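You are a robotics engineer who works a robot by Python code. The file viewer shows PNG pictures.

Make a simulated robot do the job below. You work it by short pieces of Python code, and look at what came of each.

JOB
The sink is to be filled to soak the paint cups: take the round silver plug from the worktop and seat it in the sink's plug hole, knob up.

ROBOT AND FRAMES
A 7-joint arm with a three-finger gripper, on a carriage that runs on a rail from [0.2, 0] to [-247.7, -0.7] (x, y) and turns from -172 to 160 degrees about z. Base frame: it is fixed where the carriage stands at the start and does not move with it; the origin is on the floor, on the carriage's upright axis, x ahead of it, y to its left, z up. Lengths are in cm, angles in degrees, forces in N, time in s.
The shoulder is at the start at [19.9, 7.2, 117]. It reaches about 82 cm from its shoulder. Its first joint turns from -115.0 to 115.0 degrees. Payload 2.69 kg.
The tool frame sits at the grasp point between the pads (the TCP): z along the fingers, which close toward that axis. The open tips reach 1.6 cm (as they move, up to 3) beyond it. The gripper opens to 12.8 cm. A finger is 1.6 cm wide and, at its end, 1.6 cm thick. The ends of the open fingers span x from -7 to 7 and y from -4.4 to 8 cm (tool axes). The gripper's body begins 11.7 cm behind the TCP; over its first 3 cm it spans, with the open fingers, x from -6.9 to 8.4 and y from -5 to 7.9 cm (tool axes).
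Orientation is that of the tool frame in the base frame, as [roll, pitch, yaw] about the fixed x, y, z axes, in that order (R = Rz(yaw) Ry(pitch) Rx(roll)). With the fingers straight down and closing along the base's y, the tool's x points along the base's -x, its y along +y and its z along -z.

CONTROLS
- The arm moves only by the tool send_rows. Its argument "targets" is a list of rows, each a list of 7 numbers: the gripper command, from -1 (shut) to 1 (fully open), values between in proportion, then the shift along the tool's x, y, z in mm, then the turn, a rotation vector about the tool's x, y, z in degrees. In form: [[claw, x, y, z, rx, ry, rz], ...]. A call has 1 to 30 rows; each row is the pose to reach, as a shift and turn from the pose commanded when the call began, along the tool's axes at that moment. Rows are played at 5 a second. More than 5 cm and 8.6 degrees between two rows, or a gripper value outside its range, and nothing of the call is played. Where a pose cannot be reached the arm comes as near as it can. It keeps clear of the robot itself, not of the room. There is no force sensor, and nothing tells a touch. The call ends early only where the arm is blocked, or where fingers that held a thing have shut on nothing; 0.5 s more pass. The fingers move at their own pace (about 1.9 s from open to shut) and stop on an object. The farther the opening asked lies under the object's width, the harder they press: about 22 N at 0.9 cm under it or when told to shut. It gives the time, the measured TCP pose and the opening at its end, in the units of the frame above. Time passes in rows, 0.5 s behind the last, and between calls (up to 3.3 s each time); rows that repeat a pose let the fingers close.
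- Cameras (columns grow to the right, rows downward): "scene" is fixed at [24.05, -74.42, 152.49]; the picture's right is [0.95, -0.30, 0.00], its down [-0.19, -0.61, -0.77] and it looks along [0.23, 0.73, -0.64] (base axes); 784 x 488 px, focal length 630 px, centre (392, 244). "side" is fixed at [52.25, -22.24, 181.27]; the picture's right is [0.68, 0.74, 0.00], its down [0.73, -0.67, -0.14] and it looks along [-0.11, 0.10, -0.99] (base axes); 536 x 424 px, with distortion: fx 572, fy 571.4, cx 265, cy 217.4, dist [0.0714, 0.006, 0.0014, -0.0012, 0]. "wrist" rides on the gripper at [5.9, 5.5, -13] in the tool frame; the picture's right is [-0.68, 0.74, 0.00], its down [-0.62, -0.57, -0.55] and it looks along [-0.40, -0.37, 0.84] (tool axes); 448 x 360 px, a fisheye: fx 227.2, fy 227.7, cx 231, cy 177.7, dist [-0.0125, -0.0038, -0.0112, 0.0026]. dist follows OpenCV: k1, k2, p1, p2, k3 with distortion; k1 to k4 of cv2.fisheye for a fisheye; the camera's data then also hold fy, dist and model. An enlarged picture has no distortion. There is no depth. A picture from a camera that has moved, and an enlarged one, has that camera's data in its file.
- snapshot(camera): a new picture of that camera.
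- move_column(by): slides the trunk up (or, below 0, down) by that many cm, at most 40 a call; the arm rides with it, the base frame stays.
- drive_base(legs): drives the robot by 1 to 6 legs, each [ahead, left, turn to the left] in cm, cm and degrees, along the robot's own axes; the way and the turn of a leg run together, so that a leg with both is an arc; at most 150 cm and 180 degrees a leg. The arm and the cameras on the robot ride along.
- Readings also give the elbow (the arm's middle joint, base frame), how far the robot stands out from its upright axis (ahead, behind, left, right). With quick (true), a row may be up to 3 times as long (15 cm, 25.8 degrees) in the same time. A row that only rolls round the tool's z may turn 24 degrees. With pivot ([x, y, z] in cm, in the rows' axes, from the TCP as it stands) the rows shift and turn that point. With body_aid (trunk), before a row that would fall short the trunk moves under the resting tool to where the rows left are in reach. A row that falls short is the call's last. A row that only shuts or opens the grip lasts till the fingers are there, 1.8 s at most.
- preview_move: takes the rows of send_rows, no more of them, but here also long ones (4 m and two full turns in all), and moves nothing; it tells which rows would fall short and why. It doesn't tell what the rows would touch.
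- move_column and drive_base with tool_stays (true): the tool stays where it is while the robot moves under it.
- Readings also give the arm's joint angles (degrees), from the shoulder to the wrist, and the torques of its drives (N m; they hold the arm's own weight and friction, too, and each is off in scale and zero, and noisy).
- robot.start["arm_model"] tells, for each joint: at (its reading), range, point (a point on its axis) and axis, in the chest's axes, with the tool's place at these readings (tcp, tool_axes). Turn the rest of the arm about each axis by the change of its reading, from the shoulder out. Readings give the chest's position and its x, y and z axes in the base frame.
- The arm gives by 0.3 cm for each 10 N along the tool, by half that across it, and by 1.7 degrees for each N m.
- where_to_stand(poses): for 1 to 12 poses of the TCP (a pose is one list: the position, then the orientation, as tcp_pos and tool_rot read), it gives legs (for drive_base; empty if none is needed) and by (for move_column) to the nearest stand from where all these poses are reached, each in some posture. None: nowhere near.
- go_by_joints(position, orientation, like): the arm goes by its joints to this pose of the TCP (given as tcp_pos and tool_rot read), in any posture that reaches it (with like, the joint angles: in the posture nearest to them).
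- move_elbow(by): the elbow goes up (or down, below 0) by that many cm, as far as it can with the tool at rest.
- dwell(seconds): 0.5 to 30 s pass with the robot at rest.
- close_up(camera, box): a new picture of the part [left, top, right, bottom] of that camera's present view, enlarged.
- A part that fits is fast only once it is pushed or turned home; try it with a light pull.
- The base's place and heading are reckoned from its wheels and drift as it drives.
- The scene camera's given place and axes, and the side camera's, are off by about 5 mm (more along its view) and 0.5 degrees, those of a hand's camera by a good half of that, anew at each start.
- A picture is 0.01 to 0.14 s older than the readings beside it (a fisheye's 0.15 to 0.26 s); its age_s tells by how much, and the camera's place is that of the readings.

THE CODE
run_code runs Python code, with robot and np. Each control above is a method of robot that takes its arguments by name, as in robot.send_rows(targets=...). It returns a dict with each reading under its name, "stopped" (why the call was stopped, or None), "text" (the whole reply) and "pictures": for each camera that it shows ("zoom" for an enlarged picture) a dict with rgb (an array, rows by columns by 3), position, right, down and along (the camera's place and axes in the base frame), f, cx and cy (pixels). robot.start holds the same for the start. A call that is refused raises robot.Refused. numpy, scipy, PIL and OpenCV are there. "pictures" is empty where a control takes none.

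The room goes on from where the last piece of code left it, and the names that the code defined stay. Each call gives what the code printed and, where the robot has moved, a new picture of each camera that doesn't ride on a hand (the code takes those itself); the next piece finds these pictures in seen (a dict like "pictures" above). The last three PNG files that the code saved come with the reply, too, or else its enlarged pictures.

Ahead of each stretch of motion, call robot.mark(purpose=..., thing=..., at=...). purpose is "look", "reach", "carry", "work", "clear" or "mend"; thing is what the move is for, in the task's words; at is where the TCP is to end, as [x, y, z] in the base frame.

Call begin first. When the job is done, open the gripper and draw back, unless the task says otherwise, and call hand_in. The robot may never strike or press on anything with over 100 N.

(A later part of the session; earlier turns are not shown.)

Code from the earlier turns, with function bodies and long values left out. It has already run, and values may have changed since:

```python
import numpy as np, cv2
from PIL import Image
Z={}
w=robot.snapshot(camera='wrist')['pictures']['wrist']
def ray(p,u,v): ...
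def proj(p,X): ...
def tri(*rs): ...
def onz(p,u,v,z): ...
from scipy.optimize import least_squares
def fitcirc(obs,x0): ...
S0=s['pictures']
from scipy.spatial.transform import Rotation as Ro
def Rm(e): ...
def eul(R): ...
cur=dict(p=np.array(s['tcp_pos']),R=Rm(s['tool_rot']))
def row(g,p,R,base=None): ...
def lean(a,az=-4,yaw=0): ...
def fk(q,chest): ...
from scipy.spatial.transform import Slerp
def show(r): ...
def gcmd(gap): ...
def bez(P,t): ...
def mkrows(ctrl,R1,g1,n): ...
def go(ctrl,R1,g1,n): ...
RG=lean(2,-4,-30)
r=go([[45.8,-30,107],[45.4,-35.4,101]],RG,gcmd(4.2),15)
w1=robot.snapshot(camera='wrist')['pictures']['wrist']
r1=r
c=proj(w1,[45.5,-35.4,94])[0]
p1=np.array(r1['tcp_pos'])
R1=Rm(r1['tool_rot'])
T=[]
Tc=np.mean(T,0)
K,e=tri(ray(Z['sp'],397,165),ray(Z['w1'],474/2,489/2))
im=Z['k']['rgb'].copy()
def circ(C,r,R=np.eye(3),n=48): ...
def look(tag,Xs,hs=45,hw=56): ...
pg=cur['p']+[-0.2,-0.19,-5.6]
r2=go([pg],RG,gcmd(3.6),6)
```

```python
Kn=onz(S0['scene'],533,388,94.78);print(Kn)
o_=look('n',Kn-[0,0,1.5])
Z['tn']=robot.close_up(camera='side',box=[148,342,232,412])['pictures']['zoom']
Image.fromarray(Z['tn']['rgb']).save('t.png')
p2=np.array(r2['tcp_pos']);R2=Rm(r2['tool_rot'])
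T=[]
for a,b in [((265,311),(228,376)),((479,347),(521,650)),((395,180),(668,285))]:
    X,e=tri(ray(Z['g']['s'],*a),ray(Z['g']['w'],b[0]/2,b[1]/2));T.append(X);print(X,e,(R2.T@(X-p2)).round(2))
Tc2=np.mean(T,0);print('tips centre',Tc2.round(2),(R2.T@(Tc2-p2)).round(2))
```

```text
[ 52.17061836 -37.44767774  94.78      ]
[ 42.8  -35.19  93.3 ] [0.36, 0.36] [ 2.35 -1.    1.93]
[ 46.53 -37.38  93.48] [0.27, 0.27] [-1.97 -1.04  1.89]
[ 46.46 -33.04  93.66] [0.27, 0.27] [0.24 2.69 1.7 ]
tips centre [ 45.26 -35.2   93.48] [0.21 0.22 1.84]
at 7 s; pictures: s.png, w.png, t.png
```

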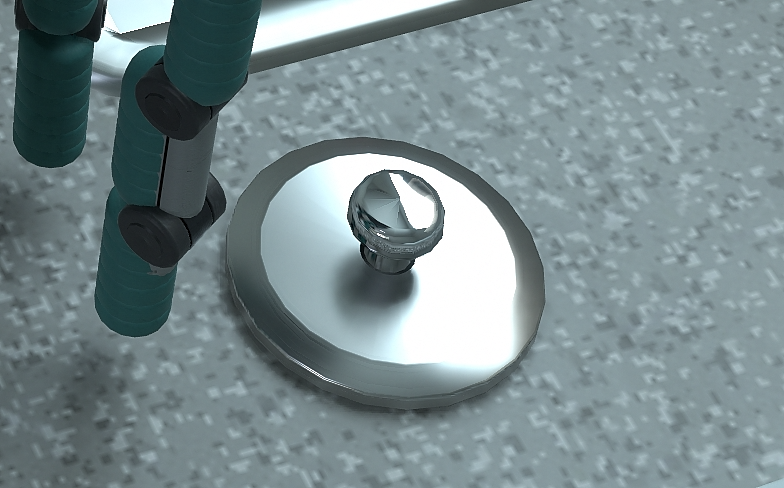

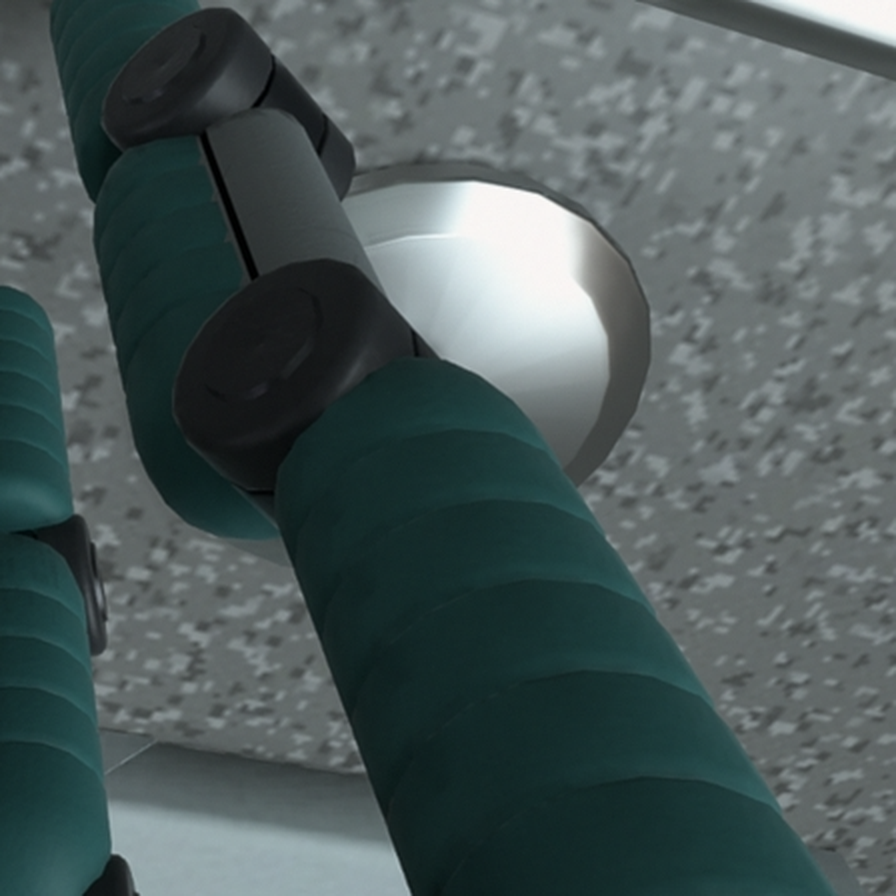

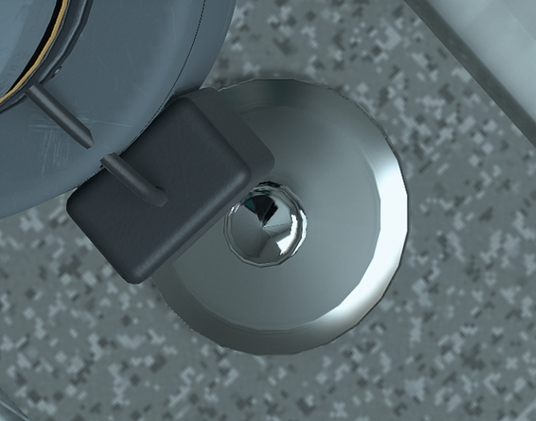

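```python
d1=onz(Z['n']['s'],399,200,94.8)-onz(Z['sp'],397,165,94.8)
d2=onz(Z['tn'],264,226,94.8)-onz(Z['tp'],251,220,94.8)
print(d1,d2)
dd=(d1+d2)/2
assert np.linalg.norm(d1-d2)<0.4
pg=cur['p']+dd+[0.08,0.08,-0.05]
robot.mark(purpose='mend',thing='round silver plug',at=list(map(float,pg)))
r3=go([cur['p']+[0,0,5],pg+[0,0,6],pg],RG,gcmd(3.6),9)
_=look('g2',np.array([45.3,-35.1,94.0])+dd)
```

```text
[ 7.05754166 -2.33167527  0.        ] [ 7.15592031 -2.30564993  0.        ]
{'stopped': None, 'clock': 9.0, 'tcp_pos': [52.52, -37.74, 95.43], 'tool_rot': [179.1, 1.7, 150.2], 'finger_gap': 3.61, 'joint angles': [19.7, 26.8, 42.1, 69.9, -20.9, 79.0, -39.4], 'joint torques': [-0.82, 0.39, -15.08, -4.74, 0.04, -0.1, 0.02], 'elbow': [35.73, -20.84, 128.91], 'chest position': [-0.11, 0.05, 109.98]}
at 9 s; pictures: scene, side, s.png, w.png
```

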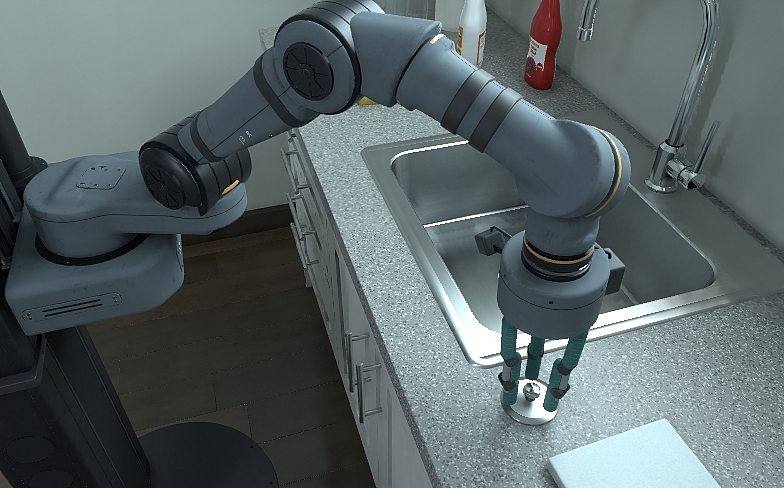

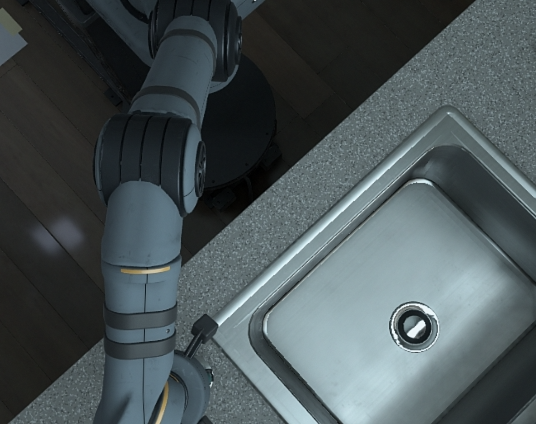

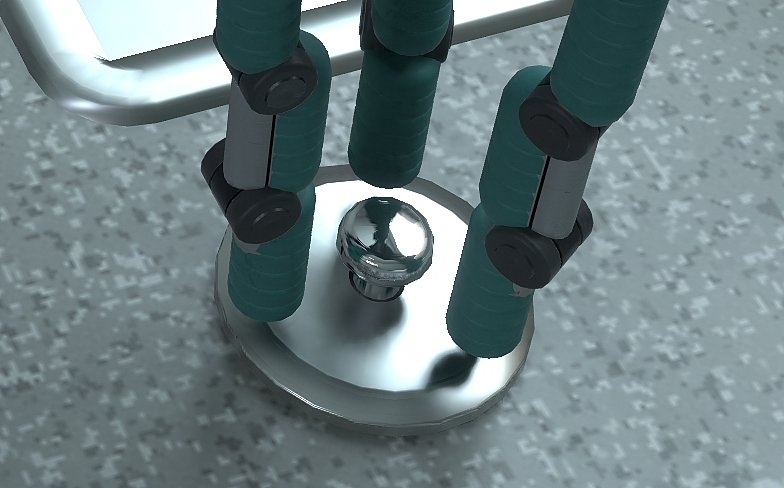

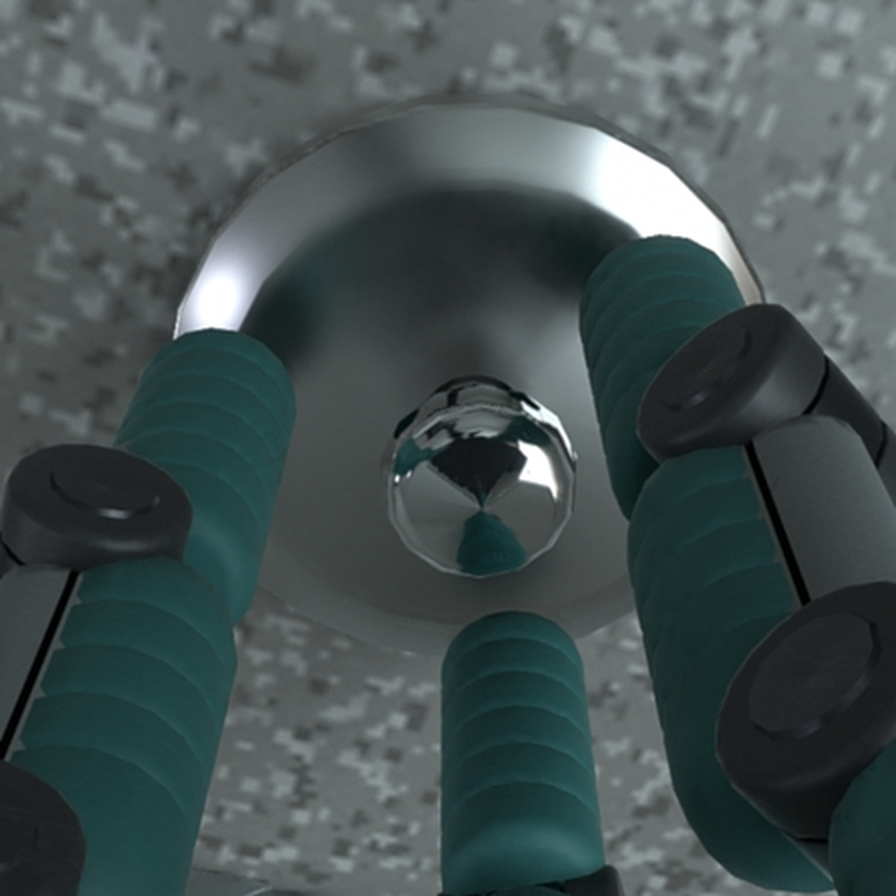

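```python
pg=cur['p']+[0,0,-0.2]
robot.mark(purpose='reach',thing='round silver plug',at=list(map(float,pg)))
r4=robot.send_rows(targets=[row(-1,pg,RG)]*3);cur.update(p=pg,g=-1);show(r4)
_=look('c',np.array([45.3,-35.1,94.0])+dd)
```

```text
{'stopped': None, 'clock': 9.6, 'tcp_pos': [52.41, -37.7, 95.32], 'tool_rot': [179.1, 1.6, 149.9], 'finger_gap': 2.02, 'joint angles': [19.5, 27.1, 42.0, 70.4, -20.6, 78.3, -39.3], 'joint torques': [-0.17, -0.03, -14.92, -4.89, -0.06, 0.03, -0.05], 'elbow': [35.73, -20.84, 128.91], 'chest position': [-0.11, 0.04, 109.98]}
at 10 s; pictures: scene, side, s.png, w.png
```

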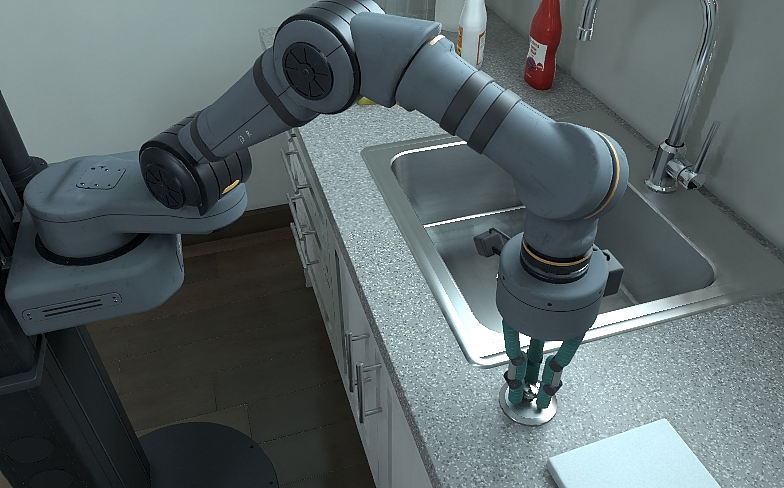

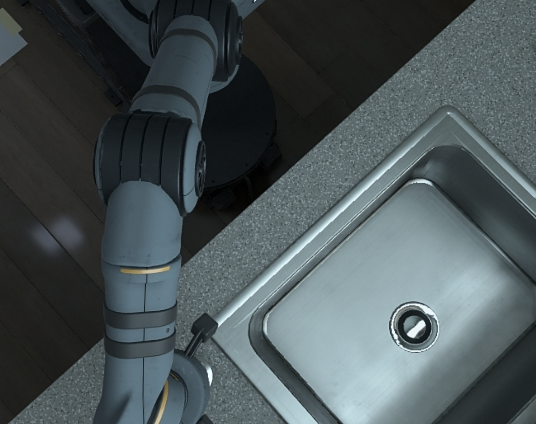

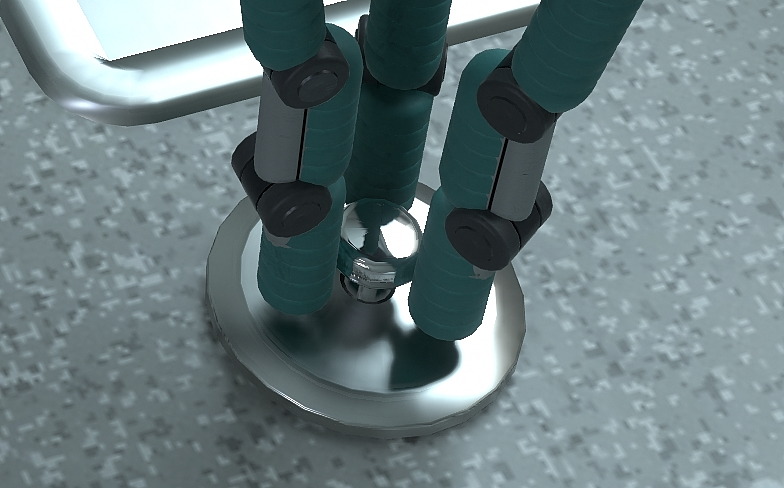

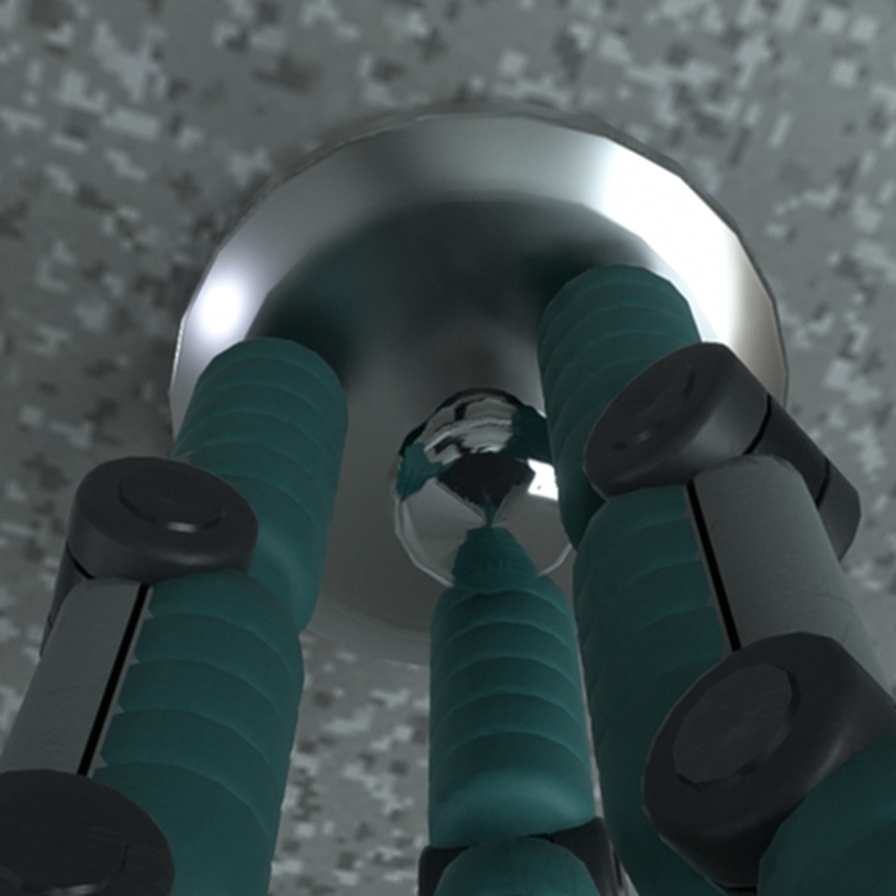

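```python
ph=np.array([73.2,-5.3,82.5])
ctrl=[cur['p']+[0,0,10],[72,-7,105],ph]
rows,pts=mkrows(ctrl,RG,-1,20);print(pts.round(1).tolist())
print(robot.preview_move(targets=rows+[row(-1,[73.8,-5.2,80],RG),row(-1,[73.8,-5.2,77],RG)])['text'])
robot.mark(purpose='carry',thing='round silver plug',at=list(map(float,ph)))
r5=go(ctrl,RG,-1,20)
_=look('h',np.array([73.3,-5.1,77.5]),hs=42,hw=66)
```

```text
[[52.4, -37.8, 95.5], [52.5, -37.6, 96.5], [53.0, -36.9, 98.0], [53.9, -35.4, 99.3], [55.2, -33.4, 100.4], [56.8, -30.9, 101.1], [58.6, -28.1, 101.5], [60.5, -25.1, 101.4], [62.5, -22.0, 101.0], [64.5, -18.9, 100.1], [66.4, -15.8, 98.8], [68.2, -13.1, 97.0], [69.7, -10.7, 94.9], [71.0, -8.7, 92.5], [71.9, -7.2, 90.0], [72.5, -6.3, 87.6], [72.9, -5.7, 85.5], [73.1, -5.4, 83.9], [73.2, -5.3, 82.9], [73.2, -5.3, 82.5]]
every row is in reach
{'stopped': None, 'clock': 13.9, 'tcp_pos': [73.36, -5.34, 82.62], 'tool_rot': [179.2, 2.0, 150.1], 'finger_gap': 2.02, 'joint angles': [-4.5, 11.7, 70.2, 42.6, -21.6, 76.9, 1.1], 'joint torques': [-0.89, 0.45, -18.85, -4.91, 0.1, -0.17, 0.05], 'elbow': [49.5, -2.43, 116.4], 'chest position': [-0.1, 0.02, 110.0]}
at 14 s; pictures: scene, side, s.png, w.png
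```

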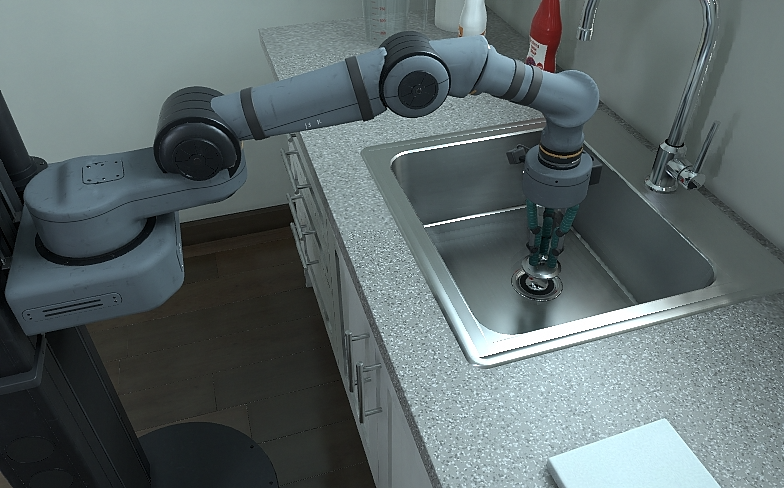

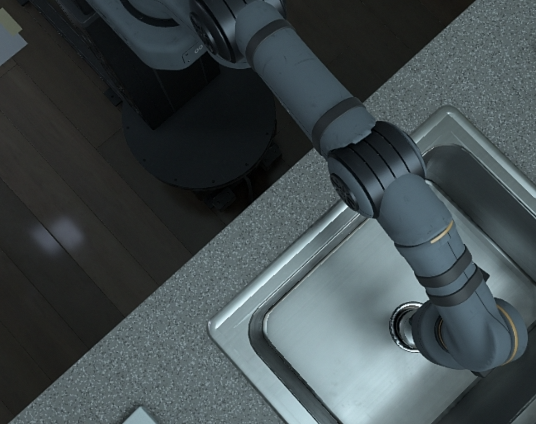

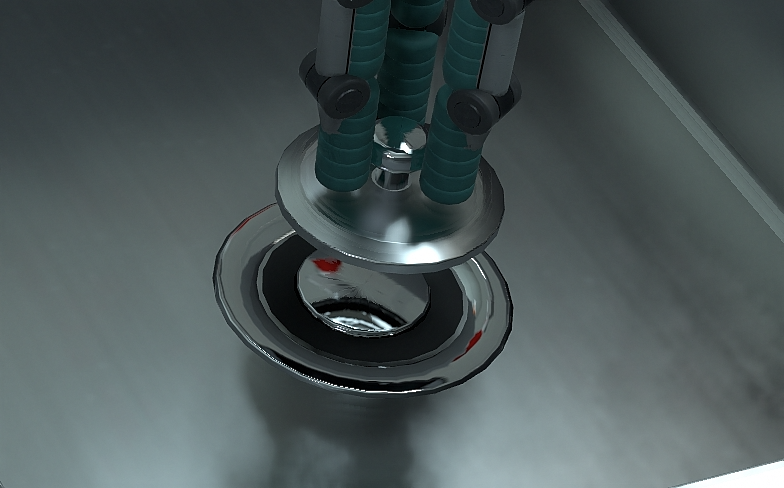

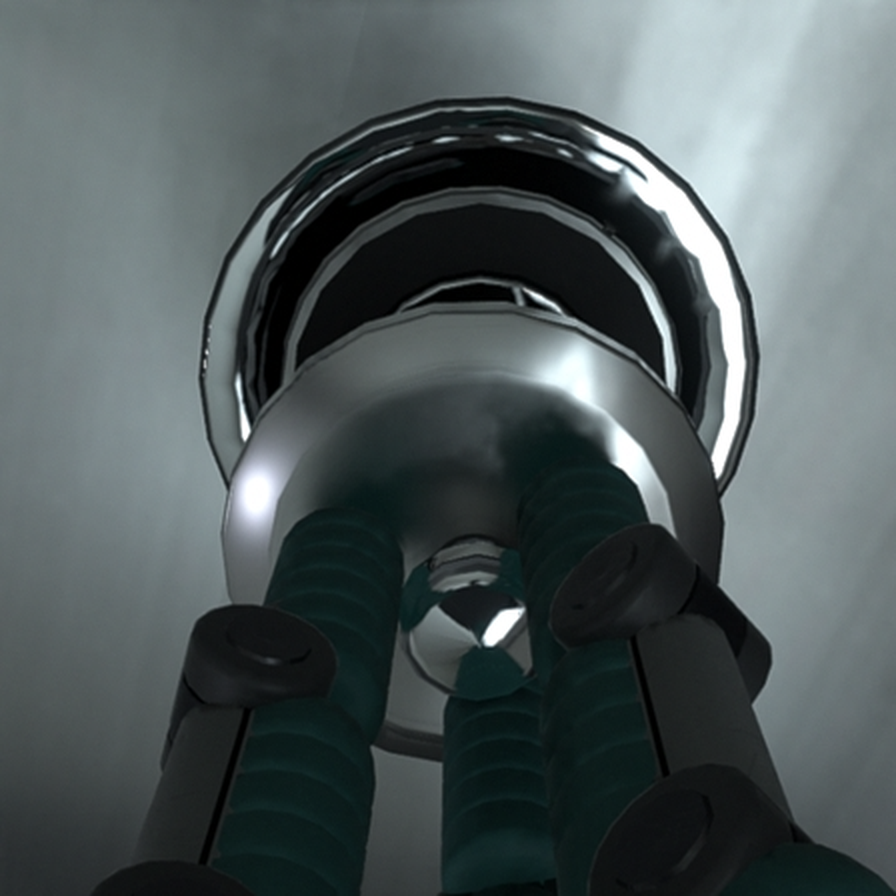

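```python
def cray(p,pts,x0):
    P=np.array([onz(p,u,v,x0[2]) for u,v in pts])
    f=least_squares(lambda x:np.hypot(P[:,0]-x[0],P[:,1]-x[1])-x[2],[x0[0],x0[1],3])
    C=np.r_[f.x[:2],x0[2]];d=C-p['position'];L=np.linalg.norm(d)
    return (np.array(p['position']),d/L),f.x[2]/L,np.abs(f.fun).max()
def c3(a,pa,b,pb,x0):
    ra,ka,ea=cray(a,pa,x0);rb,kb,eb=cray(b,pb,x0)
    X,e=tri(ra,rb);print(X,e,'radii',round(ka*np.linalg.norm(X-ra[0]),2),round(kb*np.linalg.norm(X-rb[0]),2),'fit',round(ea,2),round(eb,2));return X
H=Z['h']
Pd=c3(H['s'],[(276,180),(290,146),(316,125),(484,157),(504,203),(490,240),(445,262),(400,265),(340,250),(295,222)],H['w'],np.array([(222,530),(245,443),(325,356),(420,319),(478,313),(580,330),(675,402),(715,485),(723,560),(228,595)])/2,[73.4,-5.2,80])
Dd=c3(H['s'],[(213,278),(228,235),(274,204),(484,252),(513,310),(497,355),(448,388),(395,396),(310,383),(245,343)],H['w'],np.array([(199,375),(217,275),(305,158),(445,98),(505,97),(620,133),(720,228),(760,355),(747,435),(207,437)])/2,[73.4,-5.2,75])
Db=c3(H['s'],[(262,282),(274,250),(296,234),(462,300),(448,337),(380,361),(320,349),(275,316)],H['w'],np.array([(296,362),(320,287),(385,227),(480,202),(570,222),(640,290),(665,365)])/2,[73.4,-5.2,75])
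Kk=tri(ray(H['s'],401,133),ray(H['w'],240,323.5));print('knob',Kk)
print('delta',Dd-Pd,Db-Pd, 'disc rel tcp',Pd-np.array(r5['tcp_pos']))
Z['dz']=robot.close_up(camera='scene',box=[505,256,573,304])['pictures']['zoom']
```

```text
[73.2  -4.93 79.76] [0.29, 0.29] radii 3.35 3.19 fit 0.06 0.03
[73.32 -4.47 75.05] [0.33, 0.33] radii 4.51 4.3 fit 0.03 0.03
[73.32 -4.42 75.03] [0.31, 0.31] radii 3.03 2.86 fit 0.01 0.03
knob (array([73.19, -4.9 , 81.95]), [0.29, 0.29])
delta [ 0.12  0.46 -4.71] [ 0.12  0.51 -4.73] disc rel tcp [-0.16  0.41 -2.86]
at 14 s; pictures: 075_zoom.png
```

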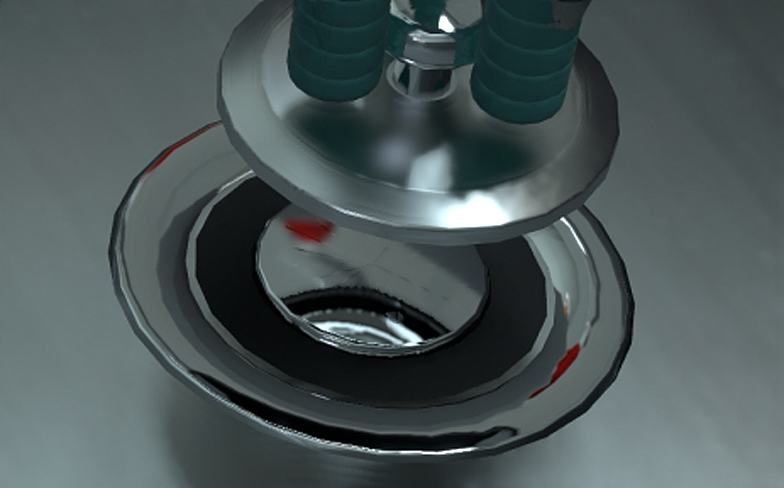

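```python
pl=cur['p']+[0.12,0.48,-4.15]
robot.mark(purpose='carry',thing='round silver plug',at=list(map(float,pl)))
r6=go([pl+[0,0,2.5],pl],RG,-1,7)
_=look('l',np.array([73.3,-4.6,75.8]),hs=40,hw=66)
```

```text
{'stopped': None, 'clock': 15.6, 'tcp_pos': [73.45, -4.66, 78.34], 'tool_rot': [179.1, 1.9, 150.0], 'finger_gap': 2.02, 'joint angles': [-5.0, 11.7, 75.6, 41.2, -19.9, 71.8, 3.3], 'joint torques': [-0.04, -0.02, -18.02, -4.53, 0.09, -0.14, -0.02], 'elbow': [50.1, -2.1, 113.68], 'chest position': [-0.11, 0.04, 110.0]}
at 16 s; pictures: scene, side, s.png, w.png
```

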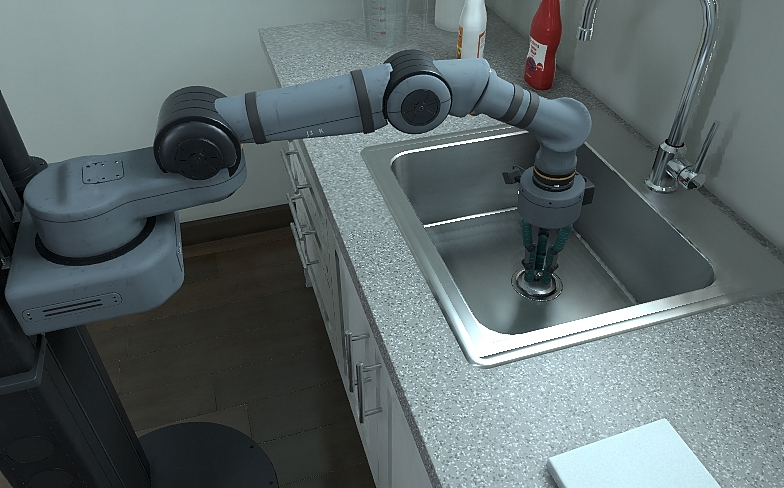

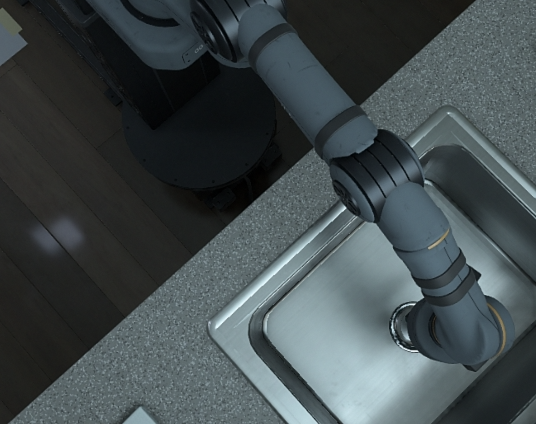

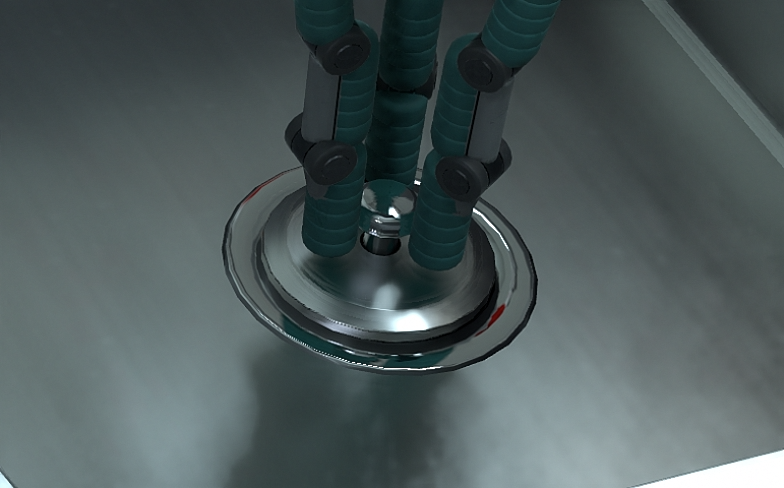

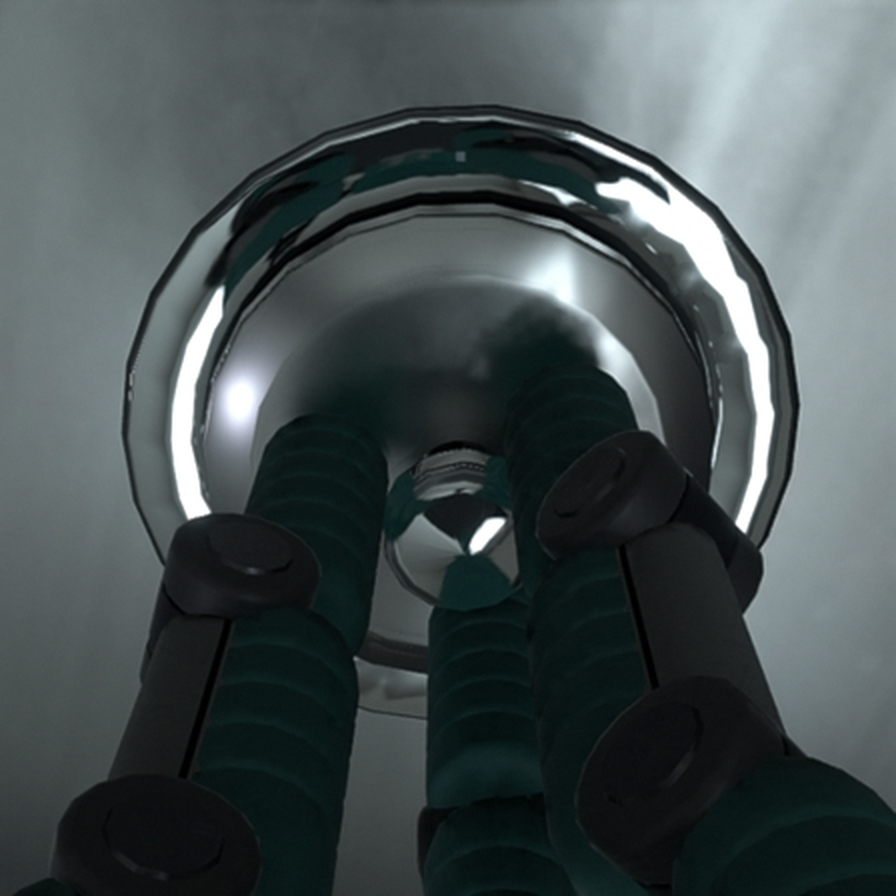

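```python
H=Z['l']
Pd=c3(H['s'],[(261,243),(272,210),(301,187),(474,218),(496,268),(482,303),(437,328),(388,333),(325,317),(279,284)],H['w'],np.array([(203,435),(226,347),(305,260),(412,217),(490,215),(565,235),(660,307),(700,390),(710,455),(208,500)])/2,[73.4,-4.5,75.6])
Dd=c3(H['s'],[(222,250),(238,205),(300,167),(484,199),(538,285),(520,331),(470,364),(410,375),(322,361),(255,318)],H['w'],np.array([(122,432),(148,295),(252,172),(405,108),(495,104),(655,160),(765,278),(800,405),(793,480),(135,505),(400,716)])/2,[73.4,-4.5,75])
print(Dd-Pd)
```

```text
[73.15 -4.47 75.59] [0.26, 0.26] radii 3.36 3.09 fit 0.03 0.03
[73.24 -4.51 75.12] [0.29, 0.29] radii 4.54 4.22 fit 0.06 0.05
[ 0.09 -0.04 -0.47]
at 16 s; pictures: none, as the robot has not moved
```

```python
pp=cur['p']+[0.09,-0.03,-0.65]
robot.mark(purpose='work',thing='round silver plug',at=list(map(float,pp)))
r7=go([pp+[0,0,0.5],pp],RG,-1,4)
for rr in (r5,r6,r7): print(fk(rr['joint angles'],np.array(rr['chest position']))[0].round(2))
_=look('p',np.array([73.3,-4.6,75.8]),hs=40,hw=66)
```

```text
{'stopped': None, 'clock': 16.4, 'tcp_pos': [73.43, -4.76, 78.33], 'tool_rot': [179.0, 2.0, 150.1], 'finger_gap': 2.02, 'joint angles': [-4.6, 11.3, 76.2, 40.3, -19.9, 72.2, 3.2], 'joint torques': [0.39, -0.51, -12.44, -2.8, -0.05, -0.17, -0.01], 'elbow': [50.05, -2.28, 113.41], 'chest position': [-0.13, 0.03, 109.87]}
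[73.2  -5.25 82.65]
[73.31 -4.68 78.39]
[73.37 -4.75 78.08]
at 16 s; pictures: scene, side, s.png, w.png
```

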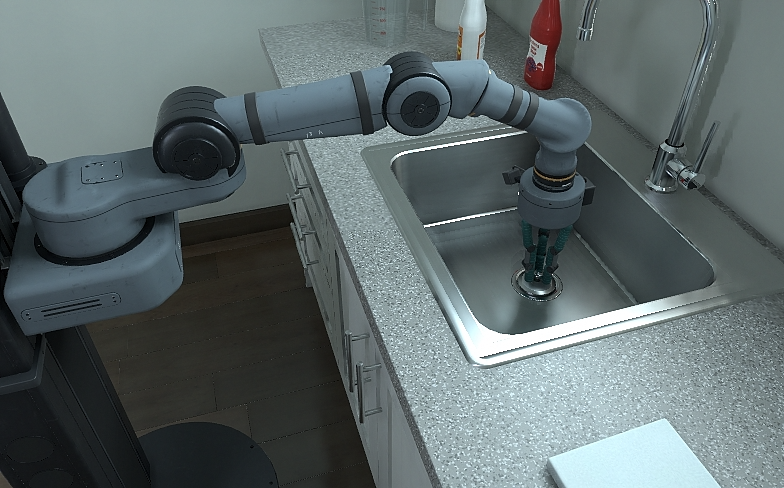

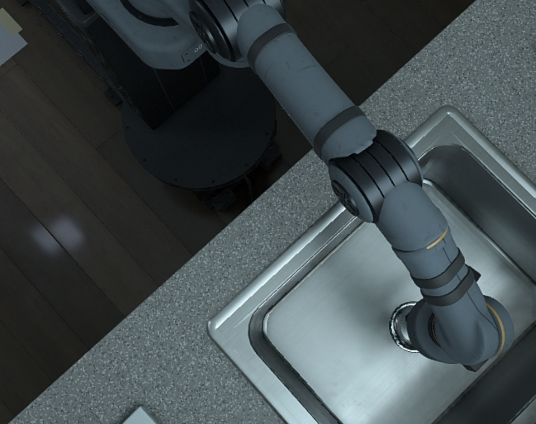

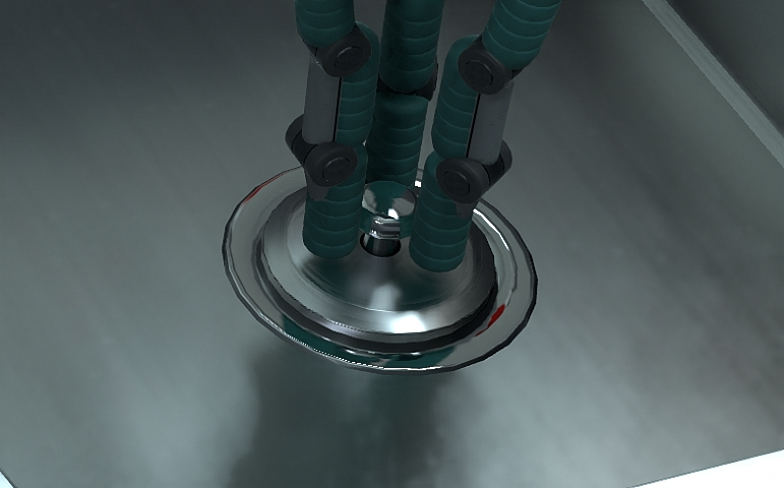

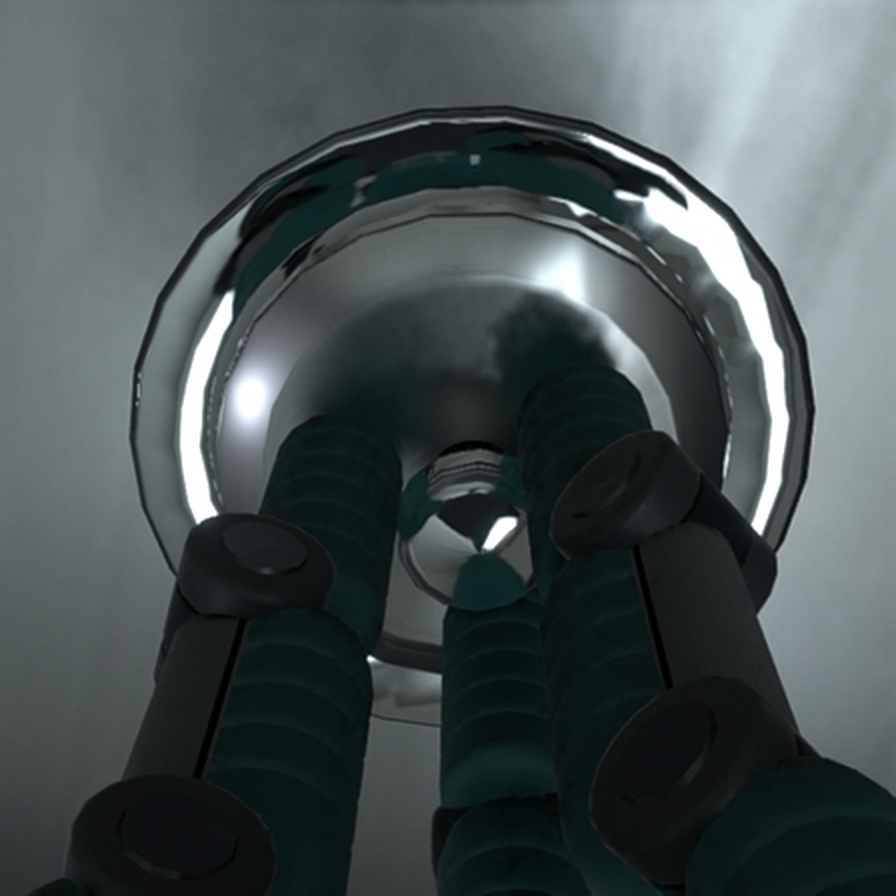

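```python
def ortho(p,C,z,half=6,res=0.03):
    g=np.arange(-half,half,res);X,Y=np.meshgrid(C[0]+g,C[1]+g)
    uv=proj(p,np.stack([X.ravel(),Y.ravel(),np.full(X.size,z)],1)).astype(np.float32)
    G=cv2.cvtColor(p['rgb'],cv2.COLOR_RGB2GRAY).astype(np.float32)
    im=cv2.remap(G,uv[:,0].reshape(X.shape),uv[:,1].reshape(X.shape),cv2.INTER_LINEAR,borderValue=-1)
    return im,X,Y
def match(a,b,C,z):
    A,X,Y=ortho(a,C,z);B,_,_=ortho(b,C,z)
    m=(np.hypot(X-C[0],Y-C[1])>4.3)&(X>C[0]-3.5)&(Y<-32.5)
    def hp(I):
        k=cv2.erode((I>0).astype(np.uint8),np.ones((25,25)))>0
        return np.clip(cv2.GaussianBlur(I,(0,0),1)-cv2.GaussianBlur(I,(0,0),6),-20,20)*(m&k)
    A,B=hp(A),hp(B);n=60
    c=cv2.matchTemplate(np.pad(B,n).astype(np.float32),A.astype(np.float32),cv2.TM_CCORR_NORMED)
    j,i=np.unravel_index(c.argmax(),c.shape);sh=np.array([i-n,j-n,0])*0.03
    Pa=np.r_[C[:2],z]-sh/2;Pb=Pa+sh
    f=lambda p,P:(p['position'],(P-p['position'])/np.linalg.norm(P-p['position']))
    print(c.max().round(2),sh,tri(f(a,Pa),f(b,Pb)))
for z in (91.3,91.7,92.1):
    match(Z['sp'],Z['w1'],np.array([45.3,-35.15]),z)
    match(Z['sp'],Z['tp'],np.array([45.5,-35.45]),z)
H=Z['p']
Pd=c3(H['s'],[(262,245),(273,212),(302,189),(475,220),(497,270),(483,305),(438,330),(389,335),(326,319),(280,286)],H['w'],np.array([(217,435),(240,347),(319,260),(426,217),(504,215),(579,235),(674,307),(714,390),(724,455),(222,500)])/2,[73.4,-4.5,75.6])
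Dd=c3(H['s'],[(222,250),(238,205),(300,167),(484,199),(538,285),(520,331),(470,364),(410,375),(322,361),(255,318)],H['w'],np.array([(129,436),(156,298),(261,174),(414,109),(505,106),(666,162),(778,281),(815,409),(808,484),(142,509),(410,721)])/2,[73.4,-4.5,75])
print(Dd-Pd)
Z['pz']=robot.close_up(camera='scene',box=[505,260,573,304])['pictures']['zoom']
```

```text
0.32 [ 0.3 -0.9  0. ] (array([ 45.12, -35.24,  92.1 ]), [0.24, 0.24])
0.21 [ 0.66 -1.41  0.  ] (array([ 45.36, -35.71,  92.35]), [0.62, 0.62])
0.27 [ 0.36 -0.45  0.  ] (array([ 45.22, -35.18,  92.07]), [0.22, 0.22])
0.21 [ 0.81 -1.08  0.  ] (array([ 45.41, -35.61,  92.35]), [0.61, 0.61])
0.24 [0.42 0.03 0.  ] (array([ 45.33, -35.12,  92.  ]), [0.2, 0.2])
0.21 [ 0.99 -0.78  0.  ] (array([ 45.46, -35.51,  92.36]), [0.62, 0.62])
[73.24 -4.47 75.5 ] [0.31, 0.31] radii 3.36 3.1 fit 0.03 0.03
[73.29 -4.53 75.14] [0.34, 0.34] radii 4.54 4.26 fit 0.06 0.06
[ 0.05 -0.06 -0.36]
at 16 s; pictures: 088_zoom.png
```

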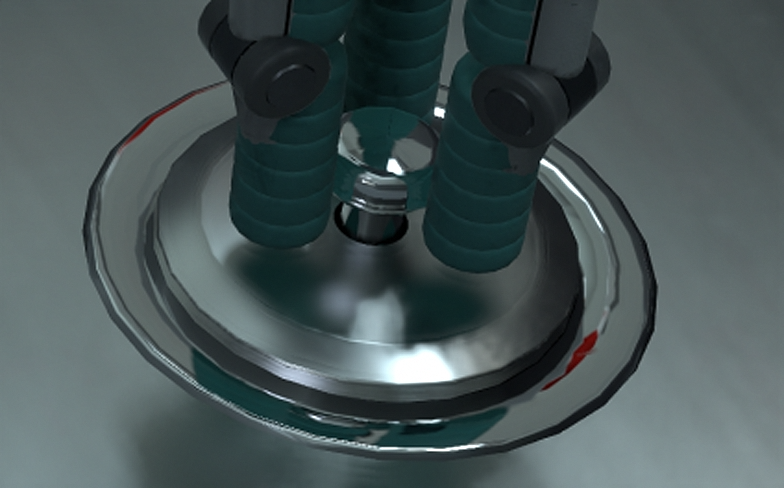

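```python
pe=np.array([57,-4,105.])
robot.mark(purpose='clear',thing='round silver plug',at=list(map(float,pe)))
base=dict(cur);pu=cur['p']+[0,0,0.45]
rows=[row(-1,pu,RG),row(gcmd(5),pu,RG)]
cur.update(p=pu,g=gcmd(5))
rr,pts=mkrows([pu+[0,0,18],pe],RG,1,14)
rows+=[row(a[0],p,RG,base) for a,p in zip(rr,pts)]
pv=robot.preview_move(targets=rows)['text'];print(pv);assert 'every row' in pv
r8=robot.send_rows(targets=rows);show(r8);cur.update(p=pe,g=1)
Z['fs']=robot.close_up(camera='scene',box=[487,245,587,325])['pictures']['zoom']
Z['ft']=robot.close_up(camera='side',box=[372,292,456,362])['pictures']['zoom']
```

```text
every row is in reach
{'stopped': None, 'clock': 20.7, 'tcp_pos': [57.04, -3.82, 105.03], 'tool_rot': [178.9, 2.1, 150.2], 'finger_gap': 12.64, 'joint angles': [-13.5, 25.7, 17.7, 88.9, -23.9, 84.3, -6.9], 'joint torques': [-0.01, -0.34, -10.42, -5.44, -0.15, -0.02, -0.03], 'elbow': [32.86, 1.29, 136.32], 'chest position': [-0.03, -0.01, 109.96]}
at 21 s; pictures: scene, side, 091_zoom.png, 092_zoom.png
```

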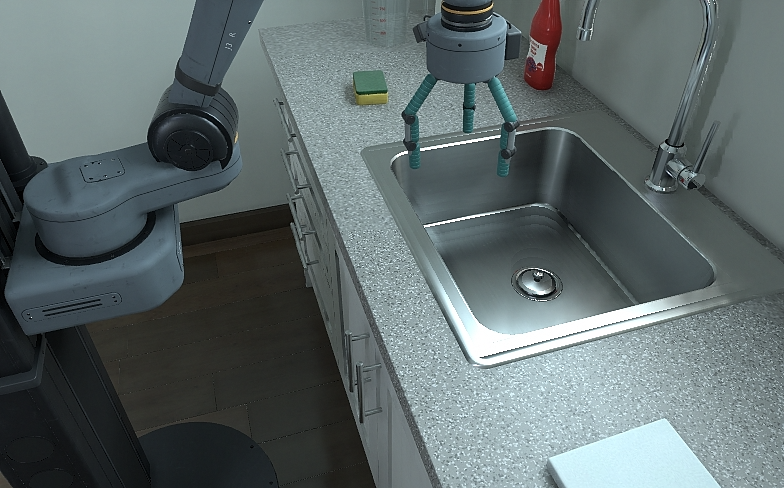

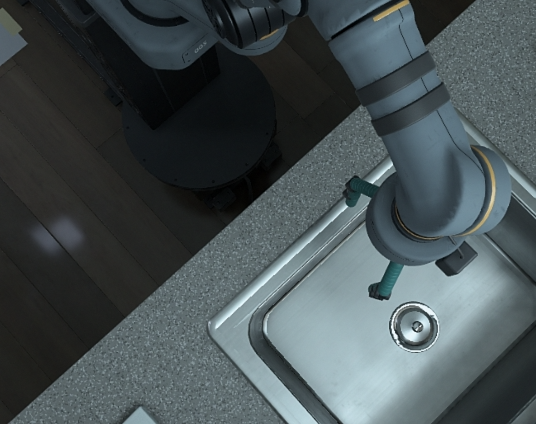

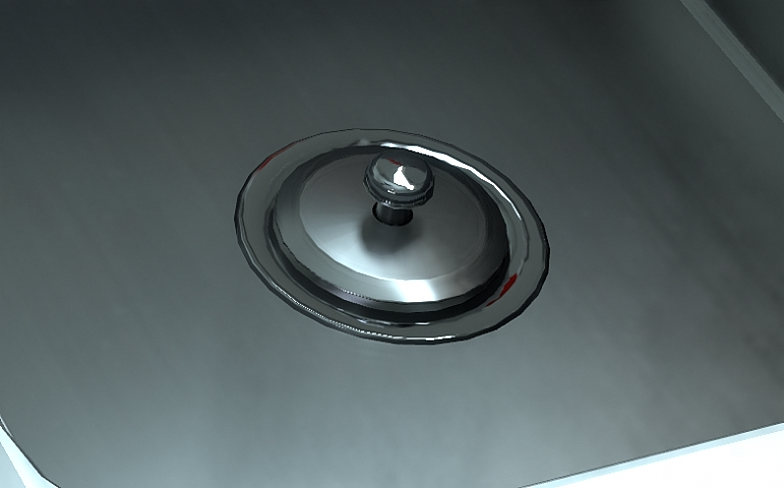

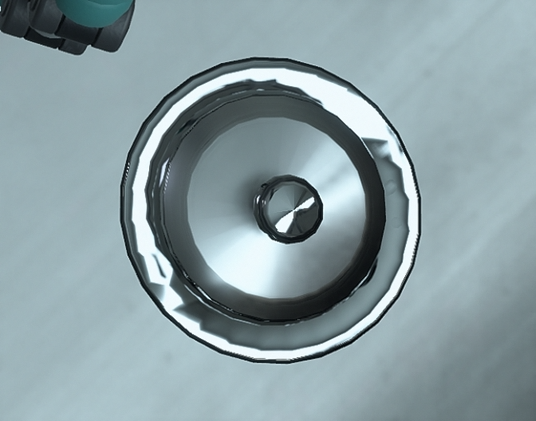

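```python
Kf,_=tri(ray(Z['fs'],401,172),ray(Z['ft'],294,210));Df,_=tri(ray(Z['fs'],392,236),ray(Z['ft'],271,210))
print('knob top minus drain centre',(Kf-Df).round(2),'; knob top over the worktop was',round(94.91-92.35,2))
```

```text
knob top minus drain centre [-0.05  0.12  2.43] ; knob top over the worktop was 2.56
at 21 s; pictures: none, as the robot has not moved
```

Request:
hand_in()

```text
Handed in.
```

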